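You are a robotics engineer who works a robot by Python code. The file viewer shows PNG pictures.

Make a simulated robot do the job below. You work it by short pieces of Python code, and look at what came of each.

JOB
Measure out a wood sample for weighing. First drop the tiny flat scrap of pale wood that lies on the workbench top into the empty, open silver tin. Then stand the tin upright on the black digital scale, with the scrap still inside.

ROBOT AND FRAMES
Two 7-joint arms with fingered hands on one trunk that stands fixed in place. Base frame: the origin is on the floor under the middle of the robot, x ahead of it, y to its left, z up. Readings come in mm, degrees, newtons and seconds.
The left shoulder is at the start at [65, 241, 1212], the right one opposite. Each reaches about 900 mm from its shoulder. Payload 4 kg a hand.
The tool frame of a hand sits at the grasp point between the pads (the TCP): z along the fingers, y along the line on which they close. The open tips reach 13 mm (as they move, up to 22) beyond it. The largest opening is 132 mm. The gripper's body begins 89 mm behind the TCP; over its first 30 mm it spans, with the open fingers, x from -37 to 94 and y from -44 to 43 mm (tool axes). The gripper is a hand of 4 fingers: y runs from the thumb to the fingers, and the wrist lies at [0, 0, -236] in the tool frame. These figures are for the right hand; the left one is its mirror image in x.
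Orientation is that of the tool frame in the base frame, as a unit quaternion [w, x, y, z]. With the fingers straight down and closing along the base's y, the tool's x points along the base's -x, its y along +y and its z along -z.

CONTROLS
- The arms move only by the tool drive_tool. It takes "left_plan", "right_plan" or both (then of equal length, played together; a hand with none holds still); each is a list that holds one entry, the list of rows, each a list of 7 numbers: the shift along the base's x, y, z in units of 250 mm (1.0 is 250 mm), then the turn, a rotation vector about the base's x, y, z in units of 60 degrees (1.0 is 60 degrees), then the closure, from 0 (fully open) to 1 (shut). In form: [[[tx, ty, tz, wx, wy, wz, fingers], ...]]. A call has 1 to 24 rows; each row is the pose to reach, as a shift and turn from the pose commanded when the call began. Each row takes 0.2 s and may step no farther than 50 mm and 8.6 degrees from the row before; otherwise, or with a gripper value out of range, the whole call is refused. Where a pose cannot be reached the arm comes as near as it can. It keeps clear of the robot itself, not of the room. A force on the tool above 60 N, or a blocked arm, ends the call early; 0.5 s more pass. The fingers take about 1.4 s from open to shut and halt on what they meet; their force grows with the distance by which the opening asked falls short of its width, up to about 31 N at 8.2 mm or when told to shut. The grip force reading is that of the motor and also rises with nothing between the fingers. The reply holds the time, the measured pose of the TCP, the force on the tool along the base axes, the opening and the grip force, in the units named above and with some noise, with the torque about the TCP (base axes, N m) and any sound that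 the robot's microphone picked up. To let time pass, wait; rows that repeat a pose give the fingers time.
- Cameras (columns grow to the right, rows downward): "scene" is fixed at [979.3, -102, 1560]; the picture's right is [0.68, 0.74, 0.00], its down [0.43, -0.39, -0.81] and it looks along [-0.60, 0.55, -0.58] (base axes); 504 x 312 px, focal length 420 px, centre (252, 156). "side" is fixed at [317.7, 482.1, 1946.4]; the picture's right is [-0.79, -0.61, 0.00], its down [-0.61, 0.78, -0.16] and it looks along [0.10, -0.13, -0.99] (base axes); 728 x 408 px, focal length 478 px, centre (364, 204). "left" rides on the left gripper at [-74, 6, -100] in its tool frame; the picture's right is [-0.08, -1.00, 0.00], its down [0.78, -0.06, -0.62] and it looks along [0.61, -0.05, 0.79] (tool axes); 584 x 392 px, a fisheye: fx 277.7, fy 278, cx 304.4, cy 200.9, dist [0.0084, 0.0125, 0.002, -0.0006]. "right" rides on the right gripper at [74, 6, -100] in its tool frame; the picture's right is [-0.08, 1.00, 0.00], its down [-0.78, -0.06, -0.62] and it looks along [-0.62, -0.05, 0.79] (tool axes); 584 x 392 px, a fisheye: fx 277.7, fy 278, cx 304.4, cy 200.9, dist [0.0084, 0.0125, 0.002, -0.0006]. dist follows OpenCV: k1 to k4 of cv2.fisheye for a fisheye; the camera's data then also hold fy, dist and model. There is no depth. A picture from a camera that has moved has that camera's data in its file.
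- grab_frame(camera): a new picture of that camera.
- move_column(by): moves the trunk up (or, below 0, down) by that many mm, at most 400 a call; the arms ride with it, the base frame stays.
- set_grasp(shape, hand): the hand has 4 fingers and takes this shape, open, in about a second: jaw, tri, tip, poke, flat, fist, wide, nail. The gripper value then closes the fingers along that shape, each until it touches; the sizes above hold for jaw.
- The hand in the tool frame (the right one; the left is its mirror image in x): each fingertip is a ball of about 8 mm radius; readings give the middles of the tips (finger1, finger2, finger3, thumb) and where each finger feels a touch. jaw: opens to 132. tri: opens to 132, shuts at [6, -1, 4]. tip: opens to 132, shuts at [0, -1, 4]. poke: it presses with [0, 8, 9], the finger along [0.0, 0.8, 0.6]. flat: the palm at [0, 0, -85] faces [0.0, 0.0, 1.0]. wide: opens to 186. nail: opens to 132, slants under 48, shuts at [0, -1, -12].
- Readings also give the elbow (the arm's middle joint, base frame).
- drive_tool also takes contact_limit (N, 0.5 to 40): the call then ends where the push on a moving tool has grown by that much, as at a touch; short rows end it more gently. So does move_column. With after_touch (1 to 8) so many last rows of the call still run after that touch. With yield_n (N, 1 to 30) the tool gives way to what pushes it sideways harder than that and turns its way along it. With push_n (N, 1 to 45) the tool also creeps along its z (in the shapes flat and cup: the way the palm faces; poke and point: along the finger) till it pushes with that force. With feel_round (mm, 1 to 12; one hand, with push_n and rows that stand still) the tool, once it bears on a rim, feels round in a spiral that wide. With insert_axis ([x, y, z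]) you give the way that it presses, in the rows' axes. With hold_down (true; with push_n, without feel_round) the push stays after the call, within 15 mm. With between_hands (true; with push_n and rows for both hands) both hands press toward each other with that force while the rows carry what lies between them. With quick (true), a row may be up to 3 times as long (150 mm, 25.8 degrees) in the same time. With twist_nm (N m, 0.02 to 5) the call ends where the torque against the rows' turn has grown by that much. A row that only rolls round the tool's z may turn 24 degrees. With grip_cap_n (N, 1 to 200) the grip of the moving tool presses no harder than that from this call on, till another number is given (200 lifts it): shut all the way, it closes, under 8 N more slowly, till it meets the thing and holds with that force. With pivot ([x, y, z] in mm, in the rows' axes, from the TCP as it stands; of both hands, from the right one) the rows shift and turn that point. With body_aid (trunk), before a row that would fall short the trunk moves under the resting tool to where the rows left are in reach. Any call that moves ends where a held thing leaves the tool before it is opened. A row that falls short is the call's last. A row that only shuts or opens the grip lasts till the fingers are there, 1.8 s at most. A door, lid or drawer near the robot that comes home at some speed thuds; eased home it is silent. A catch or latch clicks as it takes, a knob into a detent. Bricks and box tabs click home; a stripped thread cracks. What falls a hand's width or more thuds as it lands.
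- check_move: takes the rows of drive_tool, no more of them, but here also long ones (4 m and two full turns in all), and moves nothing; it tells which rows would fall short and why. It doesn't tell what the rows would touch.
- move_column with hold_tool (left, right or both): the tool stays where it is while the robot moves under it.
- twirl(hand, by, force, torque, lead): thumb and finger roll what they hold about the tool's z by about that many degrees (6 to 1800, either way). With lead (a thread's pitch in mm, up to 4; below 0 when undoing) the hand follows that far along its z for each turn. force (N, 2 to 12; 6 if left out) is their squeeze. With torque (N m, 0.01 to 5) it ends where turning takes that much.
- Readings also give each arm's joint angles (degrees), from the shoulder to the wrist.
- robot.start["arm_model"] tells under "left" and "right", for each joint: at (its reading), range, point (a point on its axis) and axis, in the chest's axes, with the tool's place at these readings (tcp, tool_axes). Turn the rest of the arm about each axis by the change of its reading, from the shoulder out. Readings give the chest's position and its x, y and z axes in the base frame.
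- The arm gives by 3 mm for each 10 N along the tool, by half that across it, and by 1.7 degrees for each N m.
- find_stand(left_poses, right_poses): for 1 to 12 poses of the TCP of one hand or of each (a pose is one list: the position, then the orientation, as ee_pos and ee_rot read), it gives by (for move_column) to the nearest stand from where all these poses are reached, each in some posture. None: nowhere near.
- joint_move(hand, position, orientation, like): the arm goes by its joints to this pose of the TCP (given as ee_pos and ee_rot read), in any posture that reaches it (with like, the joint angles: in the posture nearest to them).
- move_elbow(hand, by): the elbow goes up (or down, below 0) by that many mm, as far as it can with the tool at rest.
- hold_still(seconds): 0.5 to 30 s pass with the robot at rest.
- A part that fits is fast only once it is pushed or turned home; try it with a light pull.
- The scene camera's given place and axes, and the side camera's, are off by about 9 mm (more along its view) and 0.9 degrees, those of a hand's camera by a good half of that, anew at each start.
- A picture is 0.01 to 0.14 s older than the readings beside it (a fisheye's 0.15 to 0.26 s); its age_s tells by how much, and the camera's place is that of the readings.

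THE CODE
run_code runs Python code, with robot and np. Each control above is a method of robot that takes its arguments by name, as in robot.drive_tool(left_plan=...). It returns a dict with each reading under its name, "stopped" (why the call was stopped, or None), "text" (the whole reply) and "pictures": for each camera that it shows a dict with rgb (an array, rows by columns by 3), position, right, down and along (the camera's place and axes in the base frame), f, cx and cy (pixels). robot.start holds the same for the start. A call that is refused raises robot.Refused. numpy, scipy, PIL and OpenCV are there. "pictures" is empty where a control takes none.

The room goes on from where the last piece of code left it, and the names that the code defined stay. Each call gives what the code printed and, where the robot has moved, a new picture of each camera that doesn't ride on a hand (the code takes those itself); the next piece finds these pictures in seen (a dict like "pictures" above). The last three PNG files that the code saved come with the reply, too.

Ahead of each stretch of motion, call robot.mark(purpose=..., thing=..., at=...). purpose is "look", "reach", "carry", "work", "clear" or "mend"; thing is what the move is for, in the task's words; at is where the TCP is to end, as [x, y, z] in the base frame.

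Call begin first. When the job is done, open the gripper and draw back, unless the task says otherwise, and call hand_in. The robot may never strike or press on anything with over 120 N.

Request:
begin()

```text
The code runs in /workdir/runs/start0.
t: 0.0
left_ee_pos: [417.3, 494.5, 1180.4]
left_ee_rot: [0.0, 0.0, 1.0, -0.001]
left_force: [0.3, 0.0, 0.4]
left_moment: [0.01, -0.02, -0.01]
left_opening: 131.9
left_gripper_force: 0.1
left_shape: jaw
left_fingertips: [[-23.0, 73.7, 4.2], [0.4, 73.8, 5.5], [22.8, 74.2, 5.0], [-0.5, -76.9, 3.7]]
left_joint angles: [158.6, -0.9, -47.8, 98.0, 20.4, -66.7, 36.8]
left_elbow: [229.5, 261.2, 1516.7]
right_ee_pos: [453.2, 83.3, 1204.2]
right_ee_rot: [0.0, 0.0, 1.0, -0.001]
right_force: [0.7, -0.6, 0.5]
right_moment: [-0.02, 0.01, 0.03]
right_opening: 131.7
right_gripper_force: 0.1
right_shape: jaw
right_fingertips: [[22.6, 74.1, 4.6], [0.7, 73.4, 5.1], [-22.4, 74.5, 5.3], [0.4, -74.9, 3.6]]
right_joint angles: [148.6, -6.6, 55.6, 77.3, -25.3, -77.7, -32.5]
right_elbow: [272.9, -178.5, 1478.8]
trunk travel left (down, up): [-225.0, 126.0]
chest position: [45.6, 0.7, 1214.3]
chest axes: [[0.9983, 0.0002, -0.059], [-0.0002, 1.0, 0.0], [0.059, 0.0, 0.9983]]
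at 0 s; pictures: scene, side
```

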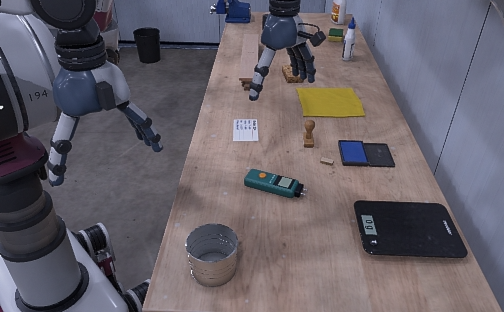

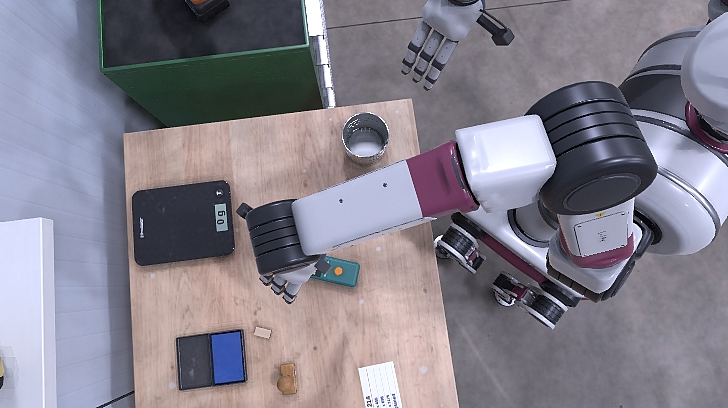

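```python
from PIL import Image
import cv2, os
print(robot.start.keys())
for k,v in robot.start['pictures'].items():
    print(k,{a:b for a,b in v.items() if a!='rgb'})
print(robot.start['arm_model'])
def save(p,name,s=2,crop=None):
    im=Image.fromarray(np.asarray(p['rgb'] if isinstance(p,dict) else p).astype(np.uint8))
    if crop: im=im.crop(crop)
    im=im.resize((int(im.width*s),int(im.height*s)),Image.LANCZOS); im.save(name)
P0=robot.start['pictures']
save(P0['scene'],'scene.png',3)
save(P0['side'],'side.png',2)
rl=robot.grab_frame(camera='left'); rr=robot.grab_frame(camera='right')
print(rl.keys())
L0=rl['pictures']['left']; R0=rr['pictures']['right']
print({a:b for a,b in L0.items() if a!='rgb'})
print({a:b for a,b in R0.items() if a!='rgb'})
save(np.vstack([L0['rgb'],R0['rgb']]),'hands.png',2)
```

```text
dict_keys(['stopped', 'text', 't', 'left_ee_pos', 'left_ee_rot', 'left_force', 'left_moment', 'left_opening', 'left_gripper_force', 'left_shape', 'left_fingertips', 'left_joint angles', 'left_elbow', 'right_ee_pos', 'right_ee_rot', 'right_force', 'right_moment', 'right_opening', 'right_gripper_force', 'right_shape', 'right_fingertips', 'right_joint angles', 'right_elbow', 'trunk travel left (down, up)', 'chest position', 'chest axes', 'pictures', 'arm_model'])
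scene {'position': array([ 979.3, -102. , 1560. ]), 'right': array([0.6756, 0.7373, 0.    ]), 'down': array([ 0.4304, -0.3944, -0.812 ]), 'along': array([-0.5986,  0.5485, -0.5837]), 'f': 419.9, 'cx': 252.0, 'cy': 156.0, 'age_s': 0.032}
right {'position': array([ 379. ,   87.9, 1303.9]), 'right': array([0.0774, 0.997 , 0.0019]), 'down': array([ 0.7851, -0.0621,  0.6162]), 'along': array([ 0.6145, -0.0463, -0.7876]), 'f': 277.7, 'cx': 304.4, 'cy': 200.9, 'fy': 278.0, 'dist': array([ 0.0084,  0.0125,  0.002 , -0.0006]), 'model': 'fisheye', 'age_s': 0.173}
left {'position': array([ 491.2,  500.3, 1282.4]), 'right': array([ 0.0789, -0.9969, -0.    ]), 'down': array([-0.7839, -0.062 ,  0.6178]), 'along': array([-0.6159, -0.0487, -0.7863]), 'f': 277.7, 'cx': 304.4, 'cy': 200.9, 'fy': 278.0, 'dist': array([ 0.0084,  0.0125,  0.002 , -0.0006]), 'model': 'fisheye', 'age_s': 0.205}
side {'position': array([ 317.7,  482.1, 1946.4]), 'right': array([-0.7886, -0.6149,  0.    ]), 'down': array([-0.6065,  0.7778, -0.1646]), 'along': array([ 0.1012, -0.1298, -0.9864]), 'f': 477.8, 'cx': 364.0, 'cy': 204.0, 'age_s': 0.035}
{'left': {'at': [158.59, -0.87, -47.84, 97.99, 20.39, -66.75, 36.77], 'range': [[-66.0, 170.0], [-23.0, 147.0], [-147.0, 147.0], [2.0, 144.0], [-164.0, 164.0], [-115.0, 115.0], [-172.0, 172.0]], 'point': [[20.0, 170.2, 0.0], [20.0, 241.2, 0.0], [57.6, 239.6, 95.8], [164.4, 258.5, 312.4], [236.1, 335.8, 302.7], [359.3, 494.4, 224.8], [362.6, 494.4, 169.9]], 'axis': [[0.0, -1.0, 0.0], [-0.931, 0.0, 0.365], [-0.365, 0.0152, -0.9309], [-0.6864, 0.6711, 0.2801], [-0.5722, -0.7361, 0.3616], [0.7998, -0.5984, 0.0473], [-0.059, 0.0, 0.9983]], 'slides': [False, False, False, False, False, False, False], 'tcp': [373.3, 494.4, -11.1], 'tool_axes': [[-0.9983, -0.0002, -0.059], [-0.0002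, 1.0, 0.0], [0.059, 0.0, -0.9983]]}, 'right': {'at': [148.62, -6.58, 55.56, 77.33, -25.25, -77.74, -32.52], 'range': [[-66.0, 170.0], [-23.0, 147.0], [-147.0, 147.0], [2.0, 144.0], [-164.0, 164.0], [-115.0, 115.0], [-172.0, 172.0]], 'point': [[20.0, -170.2, 0.0], [20.0, -241.2, 0.0], [73.3, -229.4, 87.3], [210.8, -177.0, 279.6], [277.6, -95.4, 289.1], [393.2, 82.2, 250.3], [396.5, 82.2, 195.4]], 'axis': [[0.0, -1.0, 0.0], [0.8537, 0.0, -0.5208], [0.5173, 0.1146, 0.8481], [-0.7378, 0.5619, 0.3742], [0.5366, 0.8244, -0.18], [0.842, -0.5371, 0.0497], [0.0595, 0.0009, -0.9982]], 'slides': [False, False, False, False, False, False, False], 'tcp': [407.2, 82.4, 14.4], 'tool_axes': [[-0.9982, -0.0006, -0.0595], [-0.0006, 1.0, 0.0008], [0.0595, 0.0009, -0.9982]]}}
dict_keys(['stopped', 'text', 'taken', 'pictures'])
{'position': array([ 491.2,  500.3, 1282.4]), 'right': array([ 0.0789, -0.9969, -0.    ]), 'down': array([-0.7839, -0.062 ,  0.6178]), 'along': array([-0.6159, -0.0487, -0.7863]), 'f': 277.7, 'cx': 304.4, 'cy': 200.9, 'fy': 278.0, 'dist': array([ 0.0084,  0.0125,  0.002 , -0.0006]), 'model': 'fisheye', 'age_s': 0.205}
{'position': array([ 379. ,   87.9, 1303.9]), 'right': array([0.0774, 0.997 , 0.0019]), 'down': array([ 0.7851, -0.0621,  0.6162]), 'along': array([ 0.6145, -0.0463, -0.7876]), 'f': 277.7, 'cx': 304.4, 'cy': 200.9, 'fy': 278.0, 'dist': array([ 0.0084,  0.0125,  0.002 , -0.0006]), 'model': 'fisheye', 'age_s': 0.173}
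at 0 s; pictures: scene.png, side.png, hands.png
```

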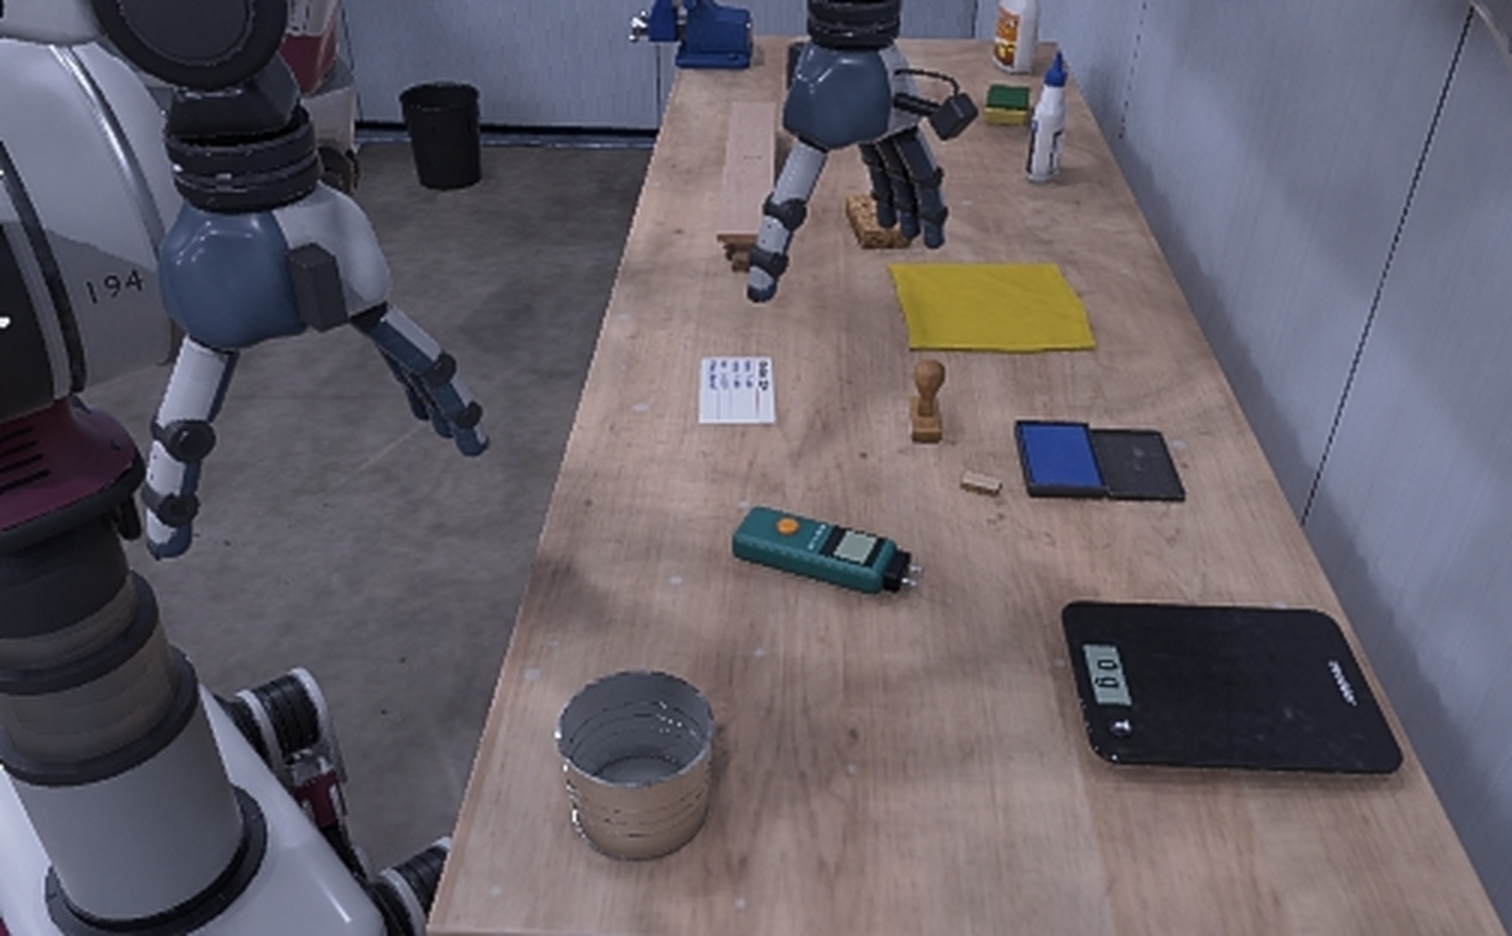

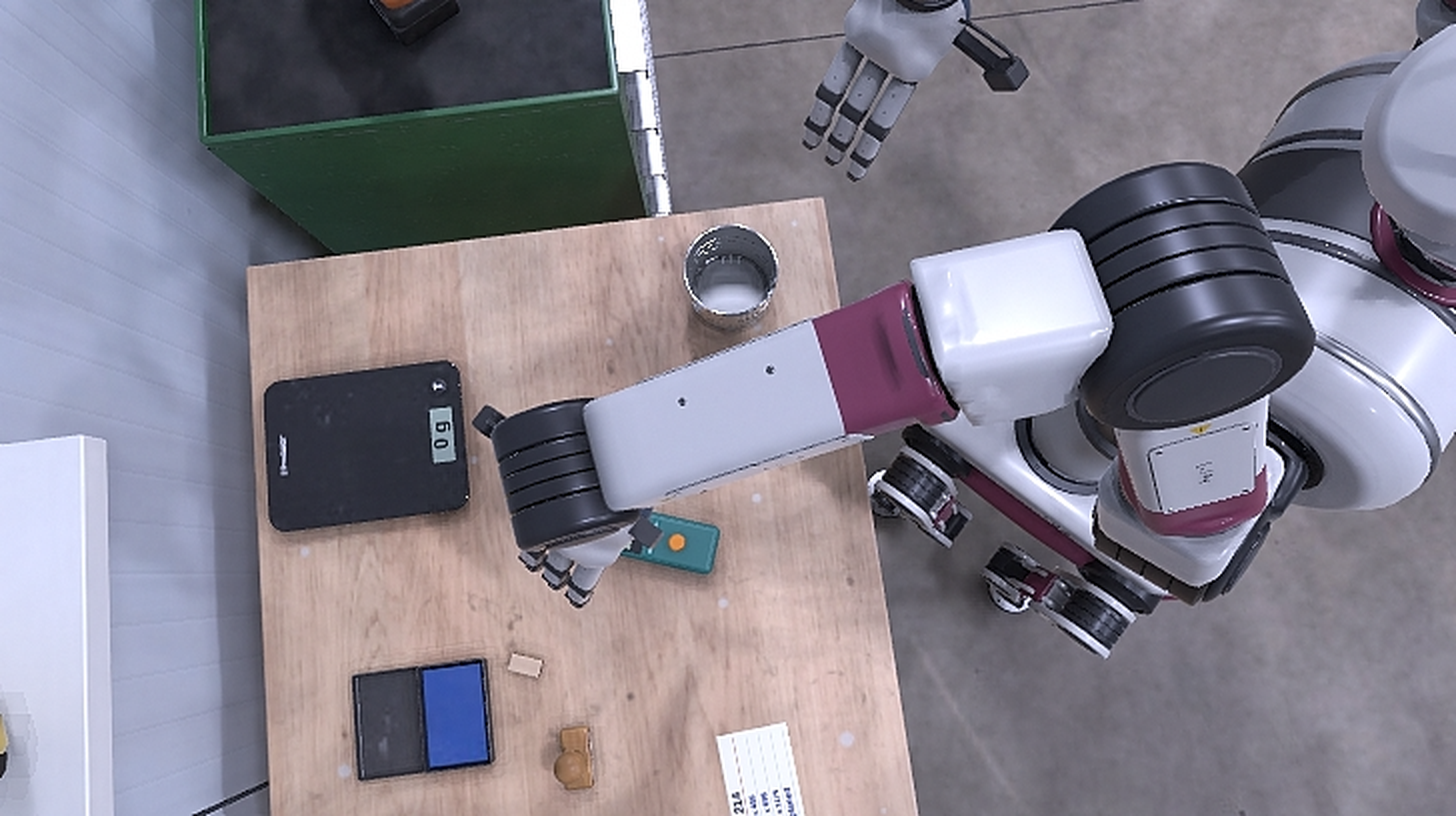

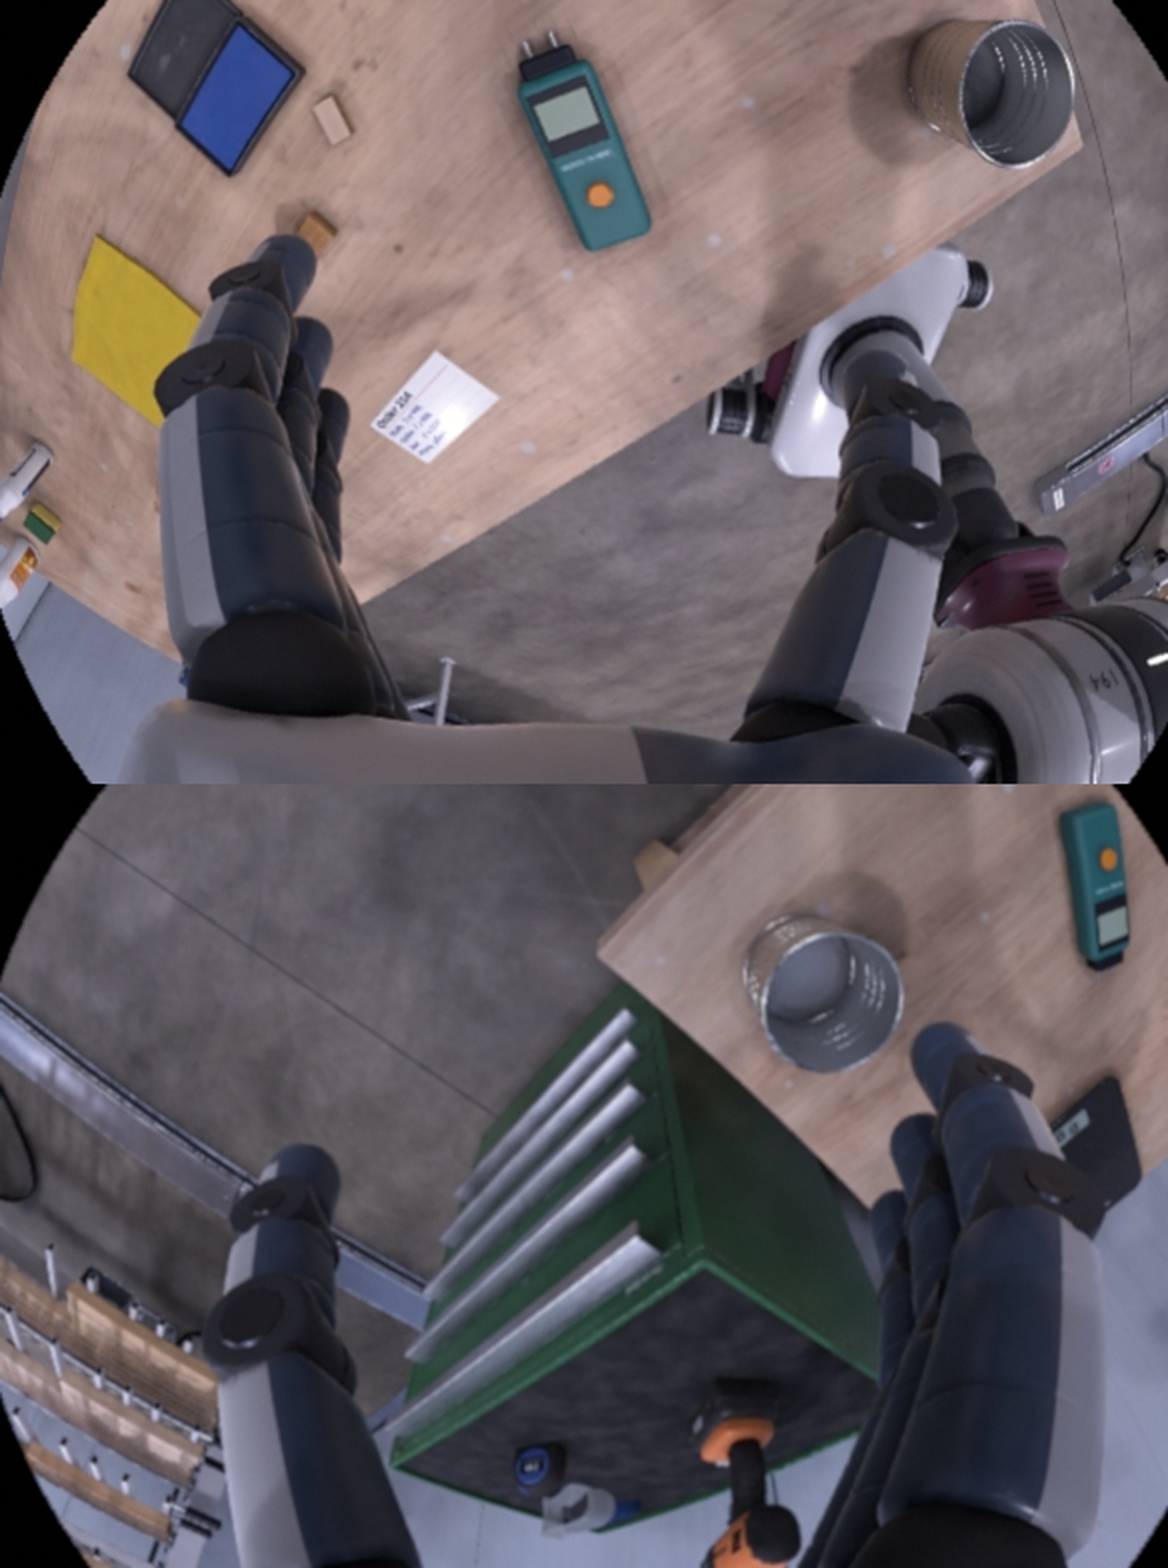

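```python
S0=P0['scene']; D0=P0['side']
def ray(p,u,v):
    x=(u-p['cx'])/p['f']; y=(v-p['cy'])/p.get('fy',p['f'])
    if p.get('model')=='fisheye':
        td=np.hypot(x,y); k=p['dist']; t=td
        for _ in range(20):
            t=td/(1+k[0]*t**2+k[1]*t**4+k[2]*t**6+k[3]*t**8)
        d=np.array([x/td*np.sin(t),y/td*np.sin(t),np.cos(t)]) if td>0 else np.array([0,0,1.])
    else: d=np.array([x,y,1.])
    w=d[0]*np.array(p['right'])+d[1]*np.array(p['down'])+d[2]*np.array(p['along'])
    return np.array(p['position'],float), w/np.linalg.norm(w)
def proj(p,X):
    X=np.atleast_2d(X)-p['position']
    a=X@p['right']; b=X@p['down']; c=X@p['along']
    if p.get('model')=='fisheye':
        r=np.hypot(a,b); t=np.arctan2(r,c); k=p['dist']
        td=t*(1+k[0]*t**2+k[1]*t**4+k[2]*t**6+k[3]*t**8)
        return np.stack([p['cx']+p['f']*td*a/r,p['cy']+p['fy']*td*b/r],1)
    return np.stack([p['cx']+p['f']*a/c,p['cy']+p['f']*b/c],1)
def tri(obs):
    A=np.zeros((3,3));b=np.zeros(3);rs=[]
    for p,u,v in obs:
        o,d=ray(p,u,v);M=np.eye(3)-np.outer(d,d);A+=M;b+=M@o;rs.append((o,M))
    X=np.linalg.solve(A,b)
    return X.round(1),[round(float(np.linalg.norm(M@(X-o))),1) for o,M in rs]
def onz(p,u,v,z):
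    o,d=ray(p,u,v); return o+d*(z-o[2])/d[2]
def crop(p,c,h=30,s=8,grid=10,pts=None):
    u,v=c; x0=int(u-h);y0=int(v-h)
    im=Image.fromarray(np.asarray(p['rgb']).astype(np.uint8)).crop((x0,y0,x0+2*h,y0+2*h)).resize((2*h*s,2*h*s),Image.BICUBIC)
    a=np.array(im)
    # continuous coords: pixel i spans [i,i+1)
    for x in range((x0//grid+1)*grid,x0+2*h,grid):
        cv2.line(a,((x-x0)*s,0),((x-x0)*s,8),(255,255,0),1); cv2.putText(a,str(x),((x-x0)*s-12,20),0,0.4,(255,255,0),1)
    for y in range((y0//grid+1)*grid,y0+2*h,grid):
        cv2.line(a,(0,(y-y0)*s),(8,(y-y0)*s),(255,255,0),1); cv2.putText(a,str(y),(10,(y-y0)*s+4),0,0.4,(255,255,0),1)
    if pts is not None:
        for q in pts: cv2.circle(a,(int((q[0]-x0)*s),int((q[1]-y0)*s)),2,(255,0,0),-1)
    return a
Image.fromarray(np.hstack([crop(S0,(327,161),20,12),crop(D0,(263,332),20,12),crop(L0,(166,60),20,12)])).save('a.png')
Image.fromarray(np.vstack([np.hstack([crop(S0,(212,255),50,7),crop(D0,(365,138),50,7)]),np.hstack([crop(L0,(497,47),50,7),crop(R0,(412,104),50,7)])])).save('b.png')
print('scrap',tri([(S0,327,160.6),(D0,262.7,332.3),(L0,166.3,59.8)]))
print('button',tri([(S0,262.7,175.3),(D0,338.5,271),(L0,300,97.8),(R0,553.8,37.7)]))
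print('corner',tri([(D0,411,99),(L0,541.5,73.5),(R0,299,84.5)]))
print('tin',tri([(S0,212,242.7),(D0,365.5,134.5),(L0,509,46.5),(R0,416,108)]))
```

```text
scrap (array([424.5, 702.5, 863.5]), [8.2, 4.1, 7.2])
button (array([376.5, 495.5, 903.8]), [13.0, 1.7, 1.9, 12.3])
corner (array([491.7,  71.7, 867.7]), [4.1, 0.7, 4.0])
tin (array([509. , 228.6, 946. ]), [5.6, 3.1, 0.7, 6.8])
at 0 s; pictures: a.png, b.png
```

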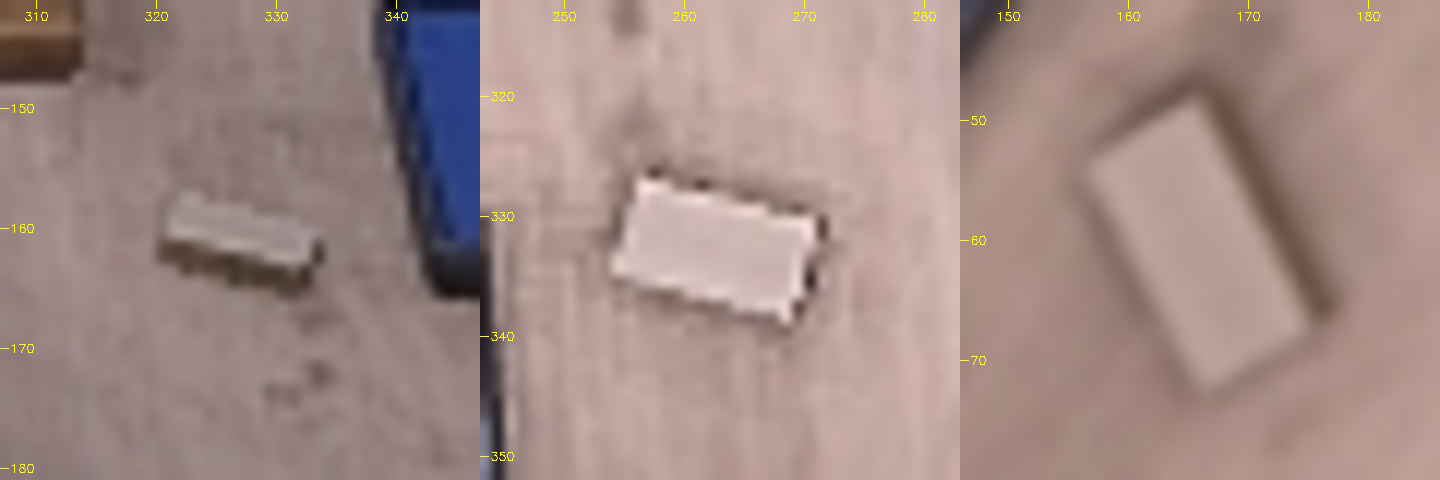

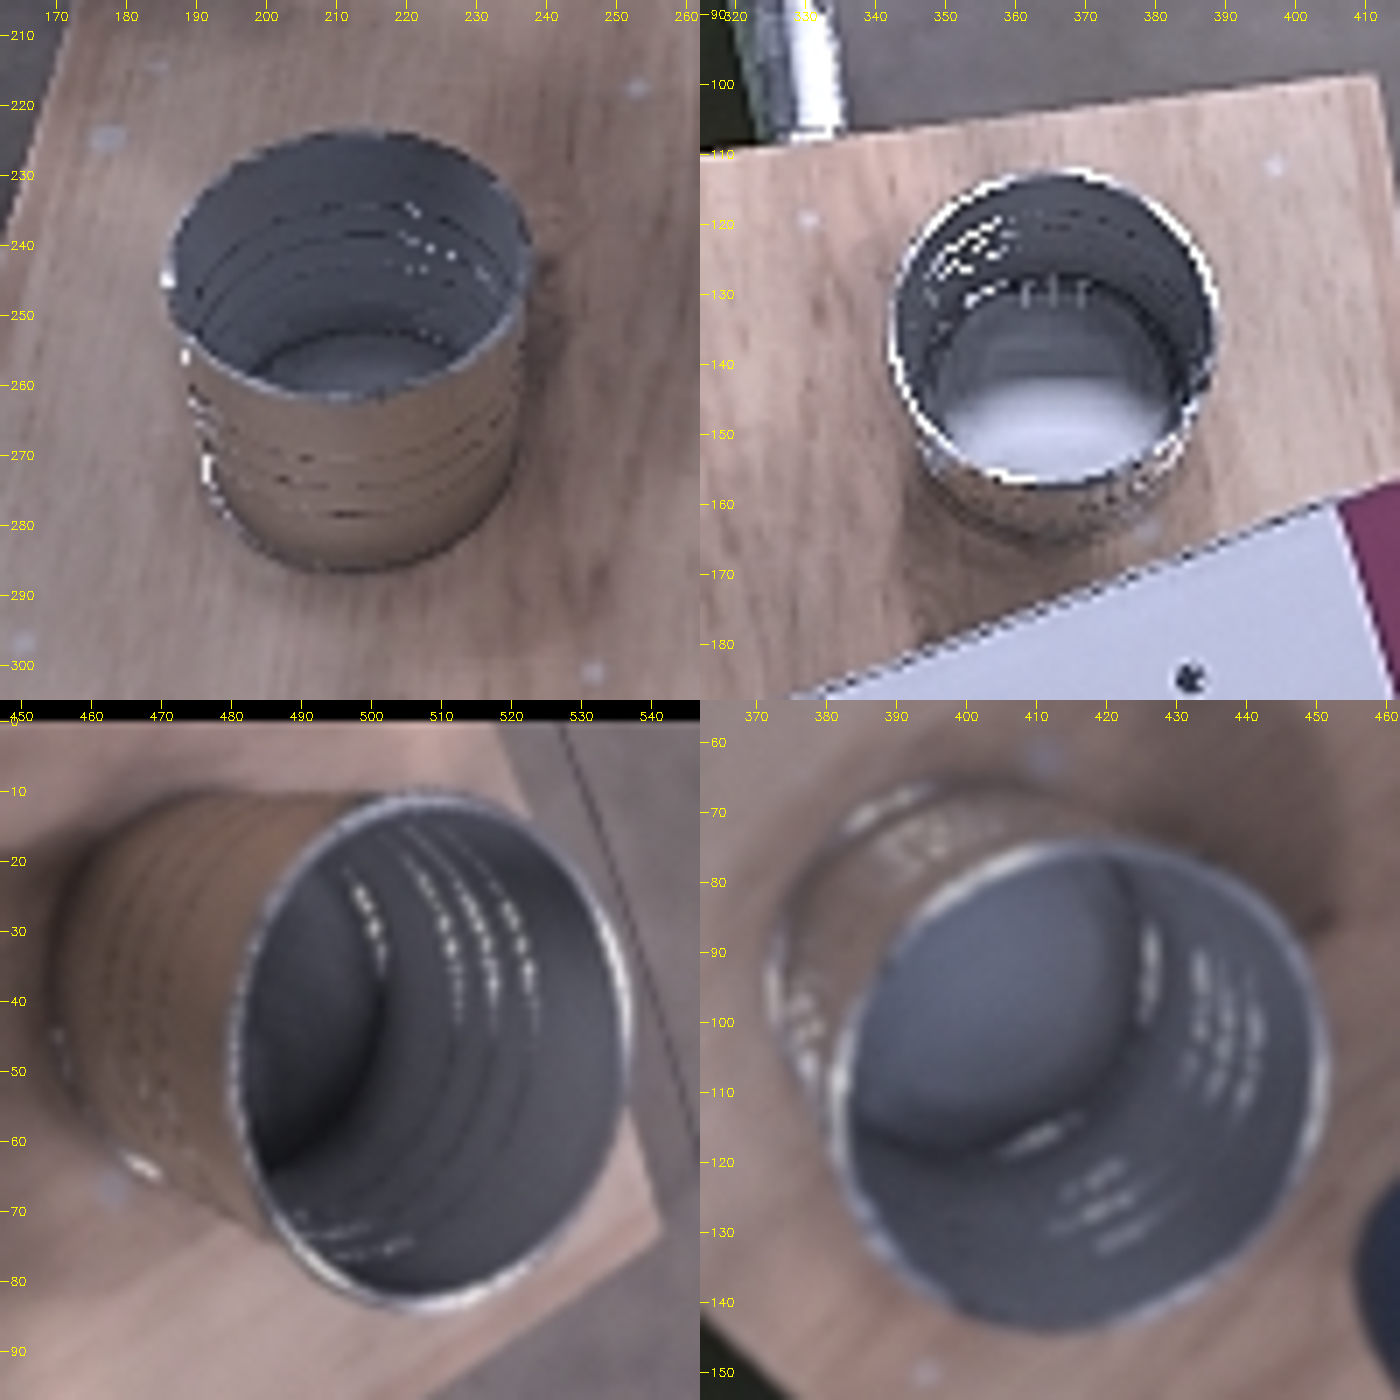

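```python
cand={'S':(S0,[(u/3,v/3) for u,v in [(675,580),(760,652),(532,674),(744,504),(640,408),(496,890),(740,902),(852,769),(1060,663),(1280,605),(626,317),(1178,444),(587,503)]]),
'D':(D0,[(u/2,v/2) for u,v in [(756,498),(723,603),(846,739),(794,224),(661,238),(609,343),(305,551),(344,772),(475,460),(630,695),(848,580)]]),
'L':(L0,[(u/2,v/2) for u,v in [(747,102),(714,240),(566,274),(527,448),(890,250),(125,50),(446,538),(399,248),(678,378)]]),
'R':(R0,[(u/2,(v-784)/2) for u,v in [(660,960),(985,917),(822,908),(790,1085)]])}
for k,(p,l) in cand.items():
    for q in l: print(k,np.round(q,1),onz(p,*q,865).round(0))
save(L0,'L.png',2.6); save(R0,'R.png',4,(280,0,584,230))
```

```text
S [225.  193.3] [340. 392. 865.]
S [253.3 217.3] [451. 386. 865.]
S [177.3 224.7] [350. 240. 865.]
S [248. 168.] [301. 505. 865.]
S [213.3 136. ] [111. 535. 865.]
S [165.3 296.7] [497. 113. 865.]
S [246.7 300.7] [610. 223. 865.]
S [284.  256.3] [582. 354. 865.]
S [353.3 221. ] [618. 550. 865.]
S [426.7 201.7] [699. 738. 865.]
S [208.7 105.7] [-49. 641. 865.]
S [392.7 148. ] [514. 880. 865.]
S [195.7 167.7] [203. 401. 865.]
D [378. 249.] [340. 402. 865.]
D [361.5 301.5] [298. 516. 865.]
D [423.  369.5] [104. 548. 865.]
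D [397. 112.] [503. 117. 865.]
D [330.5 119. ] [616. 228. 865.]
D [304.5 171.5] [585. 364. 865.]
D [152.5 275.5] [702. 759. 865.]
D [172. 386.] [511. 908. 865.]
D [237.5 230. ] [619. 564. 865.]
D [315.  347.5] [318. 656. 865.]
D [424. 290.] [204. 411. 865.]
L [373.5  51. ] [450. 396. 865.]
L [357. 120.] [336. 403. 865.]
L [283. 137.] [295. 520. 865.]
L [263.5 224. ] [ 97. 554. 865.]
L [445. 125.] [350. 245. 865.]
L [62.5 25. ] [513. 918. 865.]
L [223. 269.] [-69. 661. 865.]
L [199.5 124. ] [313. 662. 865.]
L [339. 189.] [197. 413. 865.]
R [330.  88.] [497. 120. 865.]
R [492.5  66.5] [451. 413. 865.]
R [411.  62.] [455. 253. 865.]
R [395.  150.5] [618. 237. 865.]
at 0 s; pictures: L.png, R.png
```

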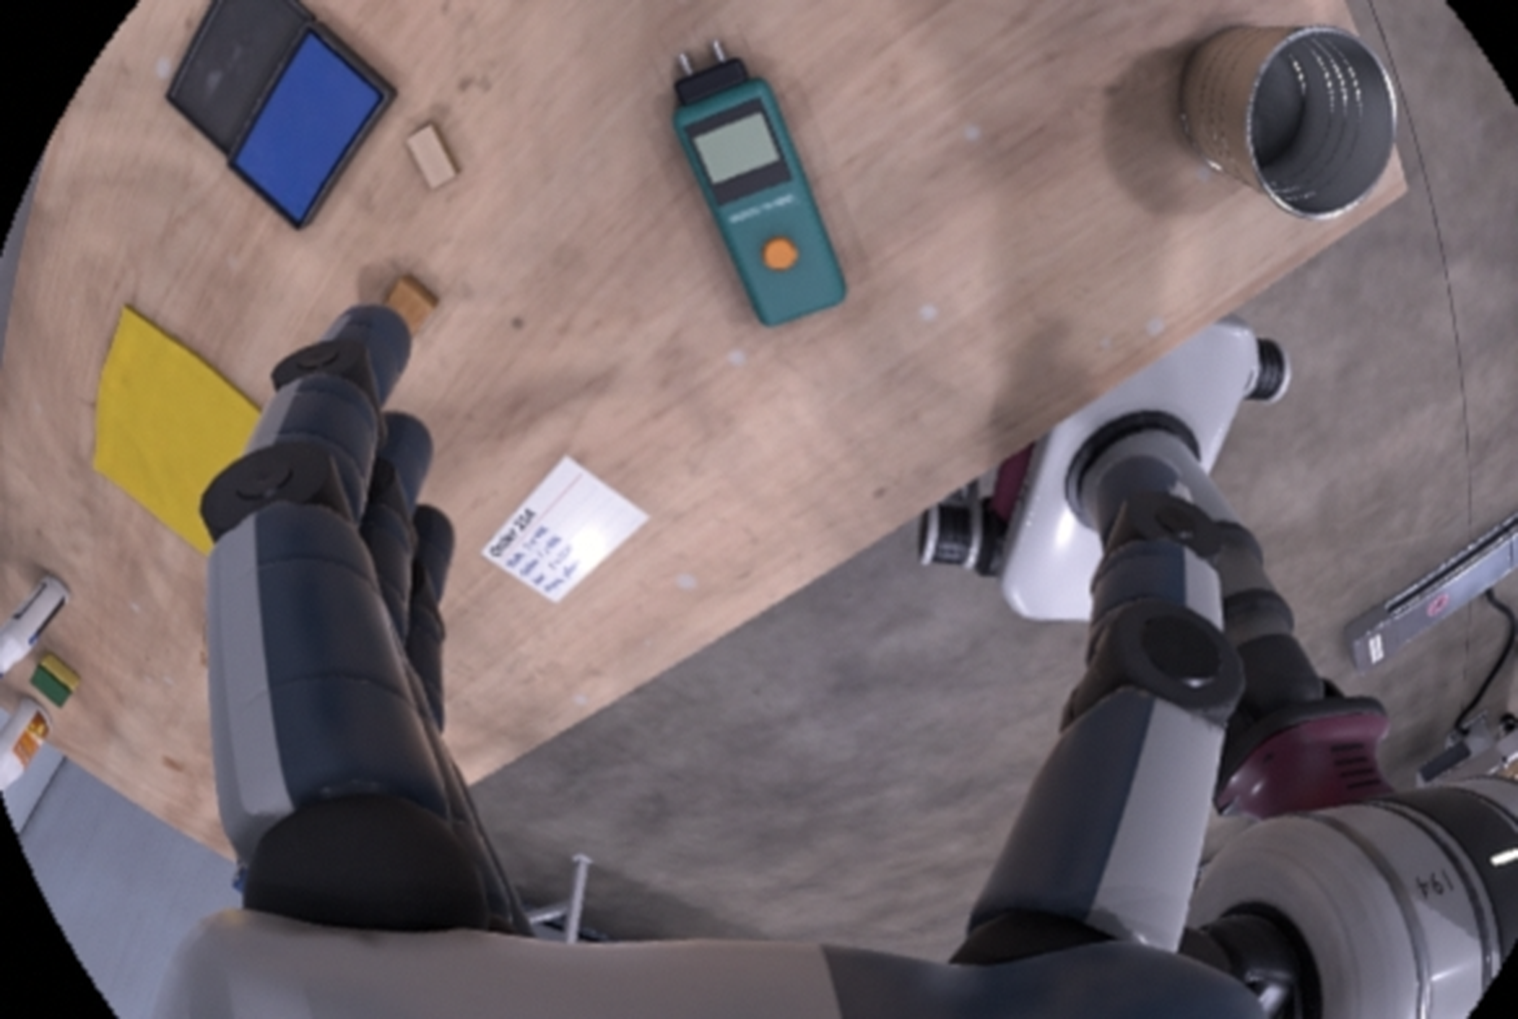

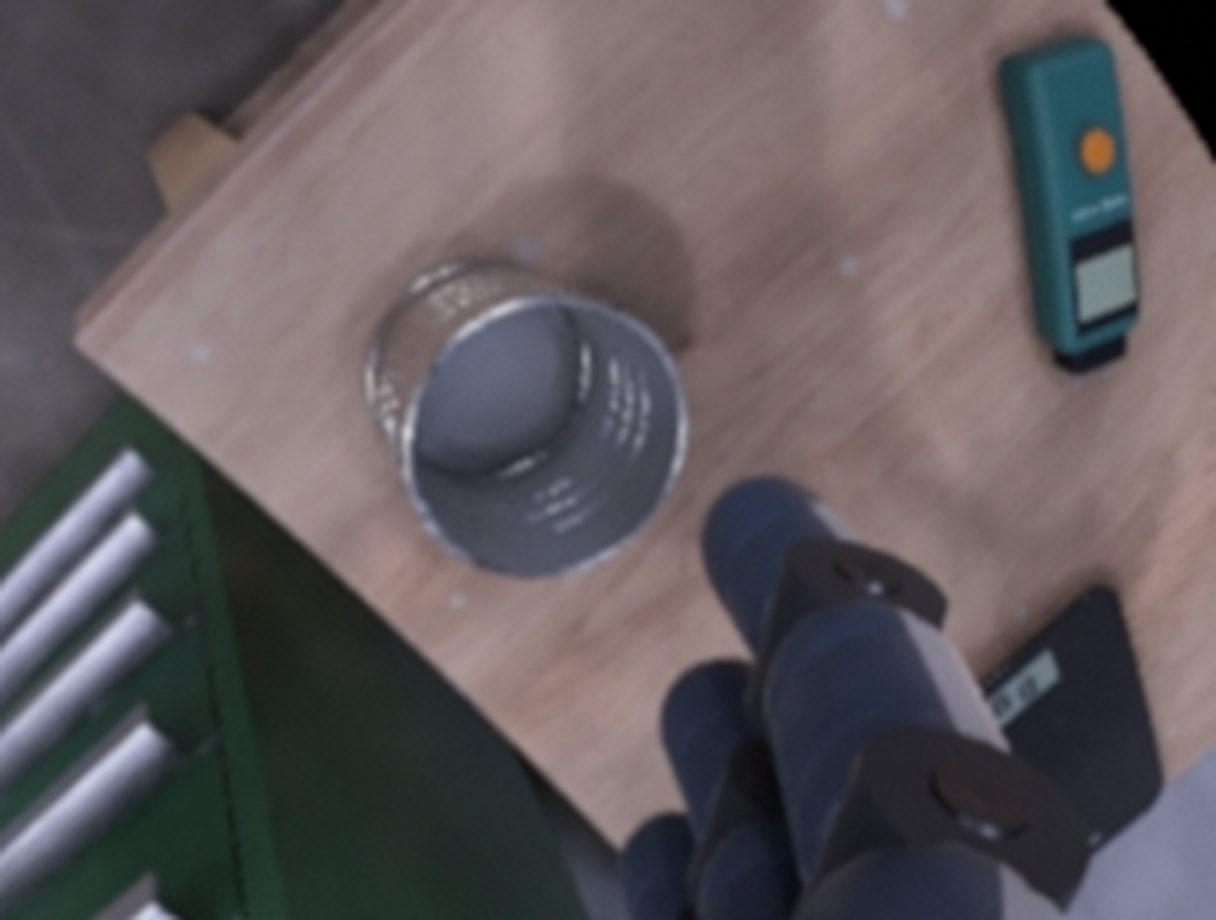

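```python
from scipy.optimize import least_squares
from scipy.spatial.transform import Rotation as Rot
def spot(p,u,v,r=4,dark=False):
    im=np.asarray(p['rgb']).astype(float)
    g=(-im.sum(2) if dark else im[...,2]-0.6*im[...,0])
    g=cv2.GaussianBlur(g,(0,0),0.7)
    for _ in range(3):
        x0=int(round(u-.5));y0=int(round(v-.5))
        w=g[max(y0-r,0):y0+r+1,max(x0-r,0):x0+r+1]; 
        yy,xx=np.mgrid[max(y0-r,0):max(y0-r,0)+w.shape[0],max(x0-r,0):max(x0-r,0)+w.shape[1]]
        ww=np.clip(w-(np.median(w)+w.max())/2,0,None)
        u=(ww*xx).sum()/ww.sum()+.5; v=(ww*yy).sum()/ww.sum()+.5
    return u,v
cams={'S':S0,'D':D0,'L':L0,'R':R0}
raw={
'a':{'S':(225,193.3),'D':(378,249),'L':(357,120),'R':(504.2,2)},
'b':{'S':(253.3,217.3),'L':(373.5,51),'R':(492.5,66.5)},
'c':{'S':(177.3,224.7),'L':(445,125)},
'd':{'S':(248,168),'D':(361.5,301.5),'L':(283,137)},
'e':{'S':(213.3,136),'D':(423,369.5),'L':(263.5,224)},
'f':{'S':(165.3,296.7),'D':(397,112),'R':(330,88)},
'g':{'S':(246.7,300.7),'D':(330.5,119),'R':(395,150.5)},
'h':{'S':(284,256.3),'D':(304.5,171.5)},
'i':{'S':(353.3,221),'D':(237.5,230),'R':(536,152.5)},
'j':{'S':(426.7,201.7),'D':(152.5,275.5)},
'k':{'S':(208.7,105.7),'L':(223,269)},
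'l':{'S':(392.7,148),'D':(172,386),'L':(62.5,25)},
'm':{'L':(463.3,66.5),'R':(411,62)},
}
obs=[]
for n,d in raw.items():
    for c,q in d.items():
        q2=spot(cams[c],*q,r=3); 
        if np.hypot(q2[0]-q[0],q2[1]-q[1])>1.3: print('far',n,c,q,q2); q2=q
        obs.append((n,c,q2,True))
for n,d in {'n':{'D':(315,347.5),'L':(199.5,124)},'o':{'S':(195.7,167.7),'D':(424,290),'L':(339,189)}}.items():
    for c,q in d.items(): obs.append((n,c,spot(cams[c],*q,r=3,dark=True),True))
for n,d in {'cor':{'D':(411.3,98.8),'L':(541.5,73),'R':(299,85)},'card1':{'S':(258,141),'D':(358.7,368),'L':(218.3,175.5)},'card2':{'S':(233,141),'D':(393,361.5),'L':(249.6,199)}}.items():
    for c,q in d.items(): obs.append((n,c,q,True))
for n,d in {'btn':{'S':(262.7,175.3),'D':(338.5,271),'L':(300,97.8),'R':(554,37.7)},
 's1':{'S':(333.6,160.3),'D':(256.2,326.7),'L':(165.5,47.8)},'s2':{'S':(322,156.8),'D':(269,338.8),'L':(166.5,72.3)}}.items():
    if n!='btn': continue
    for c,q in d.items(): obs.append((n,c,q,False))
def adj(p,x):
    R=Rot.from_rotvec(np.radians(x[3:6])).as_matrix(); q=dict(p)
    q['position']=np.array(p['position'])+x[:3]
    for k in('right','down','along'): q[k]=R@np.array(p[k])
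    return q
def BA(obs,cams):
    names=sorted({o[0] for o in obs}); flat={o[0]:o[3] for o in obs}; ck=list(cams)
    X0=[]
    for n in names:
        o=[o for o in obs if o[0]==n][0]; X0.append(onz(cams[o[1]],*o[2],865))
    x0=np.r_[np.zeros(6*len(ck)),865,np.ravel(X0)]
    def un(x):
        cs={c:adj(cams[c],x[6*i:6*i+6]) for i,c in enumerate(ck)}; h=x[6*len(ck)]; X=x[6*len(ck)+1:].reshape(-1,3)
        return cs,h,dict(zip(names,X))
    def res(x):
        cs,h,X=un(x); r=[]
        for n,c,q,f in obs: r+=list((proj(cs[c],X[n])[0]-q)/0.4)
        for n in names:
            if flat[n]: r.append((X[n][2]-h)/0.2)
        for i,c in enumerate(ck):
            s=(5.5,.55) if c in 'SD' else (3,.3)
            r+=list(x[6*i:6*i+3]/s[0])+list(x[6*i+3:6*i+6]/s[1])
        return np.array(r)
    s=least_squares(res,x0,loss='soft_l1',f_scale=2.0)
    cs,h,X=un(s.x)
    cov=np.linalg.inv(s.jac.T@s.jac)
    print('h',h,np.sqrt(cov[6*len(ck),6*len(ck)]))
    for i,c in enumerate(ck): print(c,s.x[6*i:6*i+6].round(2))
    for n,c,q,f in obs:
        e=proj(cs[c],X[n])[0]-q
        if np.abs(e).max()>.7: print(n,c,e.round(1))
    return cs,h,X,s.x
cs,H,XX,sol=BA(obs,cams)
S,D,L,R=[cs[c] for c in 'SDLR']
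print('scrap',tri([(S,327,160.0),(D,262.6,332.6),(L,165.8,60.3)]))
for q in [(256.2,326.7),(271,330.2),(269,338.8),(254,334.8)]: print('D',onz(D,*q,H+6).round(1))
for q in [(165.5,47.8),(175,67),(166.5,72.3),(156.5,53.8)]: print('L',onz(L,*q,H+6).round(1))
print('tin',tri([(S,212,242.7),(D,365.5,134.8),(L,509,46.8),(R,416.5,109.3)]))
```

```text
far d S (248, 168) (np.float64(254.81830822996338), np.float64(173.91037393566032))
far m L (463.3, 66.5) (np.float64(464.9061226015232), np.float64(65.39629254576421))
h 879.1846344311782 4.35012403745582
S [-4.19 -3.76  7.83  0.81  0.06 -0.21]
D [-1.37  3.63  0.74 -0.21  0.08 -0.41]
L [-0.6  -1.29  3.14 -0.34  0.32 -0.1 ]
R [ 2.33  1.32 -8.49 -0.28 -0.21  0.51]
scrap (array([424.3, 696.3, 888.9]), [0.5, 0.3, 0.3])
D [443.6 696.2 885.2]
D [413.7 682.4 885.2]
D [405.7 698.9 885.2]
D [436.6 712.1 885.2]
L [443.3 696.9 885.2]
L [412.5 683.7 885.2]
L [405.1 699.  885.2]
L [435.4 713.  885.2]
tin (array([505.1, 229.5, 956.4]), [0.8, 0.5, 1.0, 1.2])
at 0 s; pictures: none, as the robot has not moved
```

```python
def cr(p,x0,y0,w,h,s): return (np.array(p).reshape(-1,2))/s+[x0,y0]
rim={'S':cr([(167,280),(365,131),(530,250),(340,398),(230,165),(480,165),(230,377),(470,350)],162,205,0,0,7),
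'D':cr([(1055-700,172),(1215-700,320),(1050-700,486),(891-700,330),(945-700,212),(1170-700,217),(1165-700,437),(935-700,435)],315,88,0,0,7),
'L':cr([(440,800-700),(628,1020-700),(425,1303-700),(237,1060-700),(570,870-700),(300,868-700),(300,1250-700),(570,1220-700)],447,-3,0,0,7),
'R':cr([(1090-700,848-700),(1321-700,1065-700),(1050-700,1328-700),(838-700,1100-700),(930-700,905-700),(1260-700,925-700),(1240-700,1245-700),(885-700,1245-700)],362,54,0,0,7)}
def fr(x):
    r=[]
    for c,pts in rim.items():
        for q in pts: r.append(np.linalg.norm(onz(cs[c],*q,x[2])[:2]-x[:2])-x[3])
    return r
s=least_squares(fr,[505,229,956,47]); print(s.x.round(1),np.round(s.fun,1)); TIN=s.x
th=np.linspace(0,2*np.pi,40)
def circ(x,y,z,r): return np.stack([x+r*np.cos(th),y+r*np.sin(th),z+0*th],1)
pts=np.vstack([circ(*TIN),circ(TIN[0],TIN[1],H,TIN[3])])
Image.fromarray(np.vstack([np.hstack([crop(S,(212,255),50,7,pts=proj(S,pts)),crop(D,(365,138),50,7,pts=proj(D,pts))]),np.hstack([crop(L,(497,47),50,7,pts=proj(L,pts)),crop(R,(412,104),50,7,pts=proj(R,pts))])])).save('b.png')
Image.fromarray(np.hstack([crop(S,(410,230),65,6),crop(D,(183,222),65,6)])).save('a.png')
print('scale btn',tri([(S,374,242.5),(D,219.5,193)]))
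print('disp',tri([(S,369.3,224.8),(D,221,217.5)]))
print('logo',tri([(S,447.3,227.3),(D,141.5,228)]))
print('stamp top',tri([(S,310,124.5),(D,286,384.5)]))
for q in [(243.5,329.5),(247,382),(179,389.5),(176.5,337.5)]: print('pad',onz(D,*q,H+12).round())
print('meter',[onz(S,*q,H+25).round() for q in [(244,180),(251,169),(305,185),(300,195)]], XX['btn'])
```

```text
[504.7 229.3 959.5  49.6] [ 0.   0.4  1.4  0.2  1.5  1.3  1.5 -1.  -0.  -0.3  1.   0.6  0.2  0.4
 -1.   0.7 -0.3 -0.2 -0.4 -0.8 -0.9 -0.1  0.1 -0.4 -0.9 -0.  -0.2  0.1
  0.8 -2.2 -1.2 -0.4]
scale btn (array([692.9, 520.4, 898.1]), [0.5, 0.5])
disp (array([654.5, 560.3, 896.7]), [0.0, 0.0])
logo (array([777.8, 684.6, 896.8]), [0.4, 0.4])
stamp top (array([318.6, 736.8, 940.3]), [1.5, 1.5])
pad [461. 716. 891.]
pad [386. 794. 891.]
pad [490. 892. 891.]
pad [564. 816. 891.]
meter [array([351., 452., 904.]), array([328., 497., 904.]), array([468., 552., 904.]), array([485., 514., 904.])] [374.58507427 494.03311258 911.51731935]
at 0 s; pictures: b.png, a.png
```

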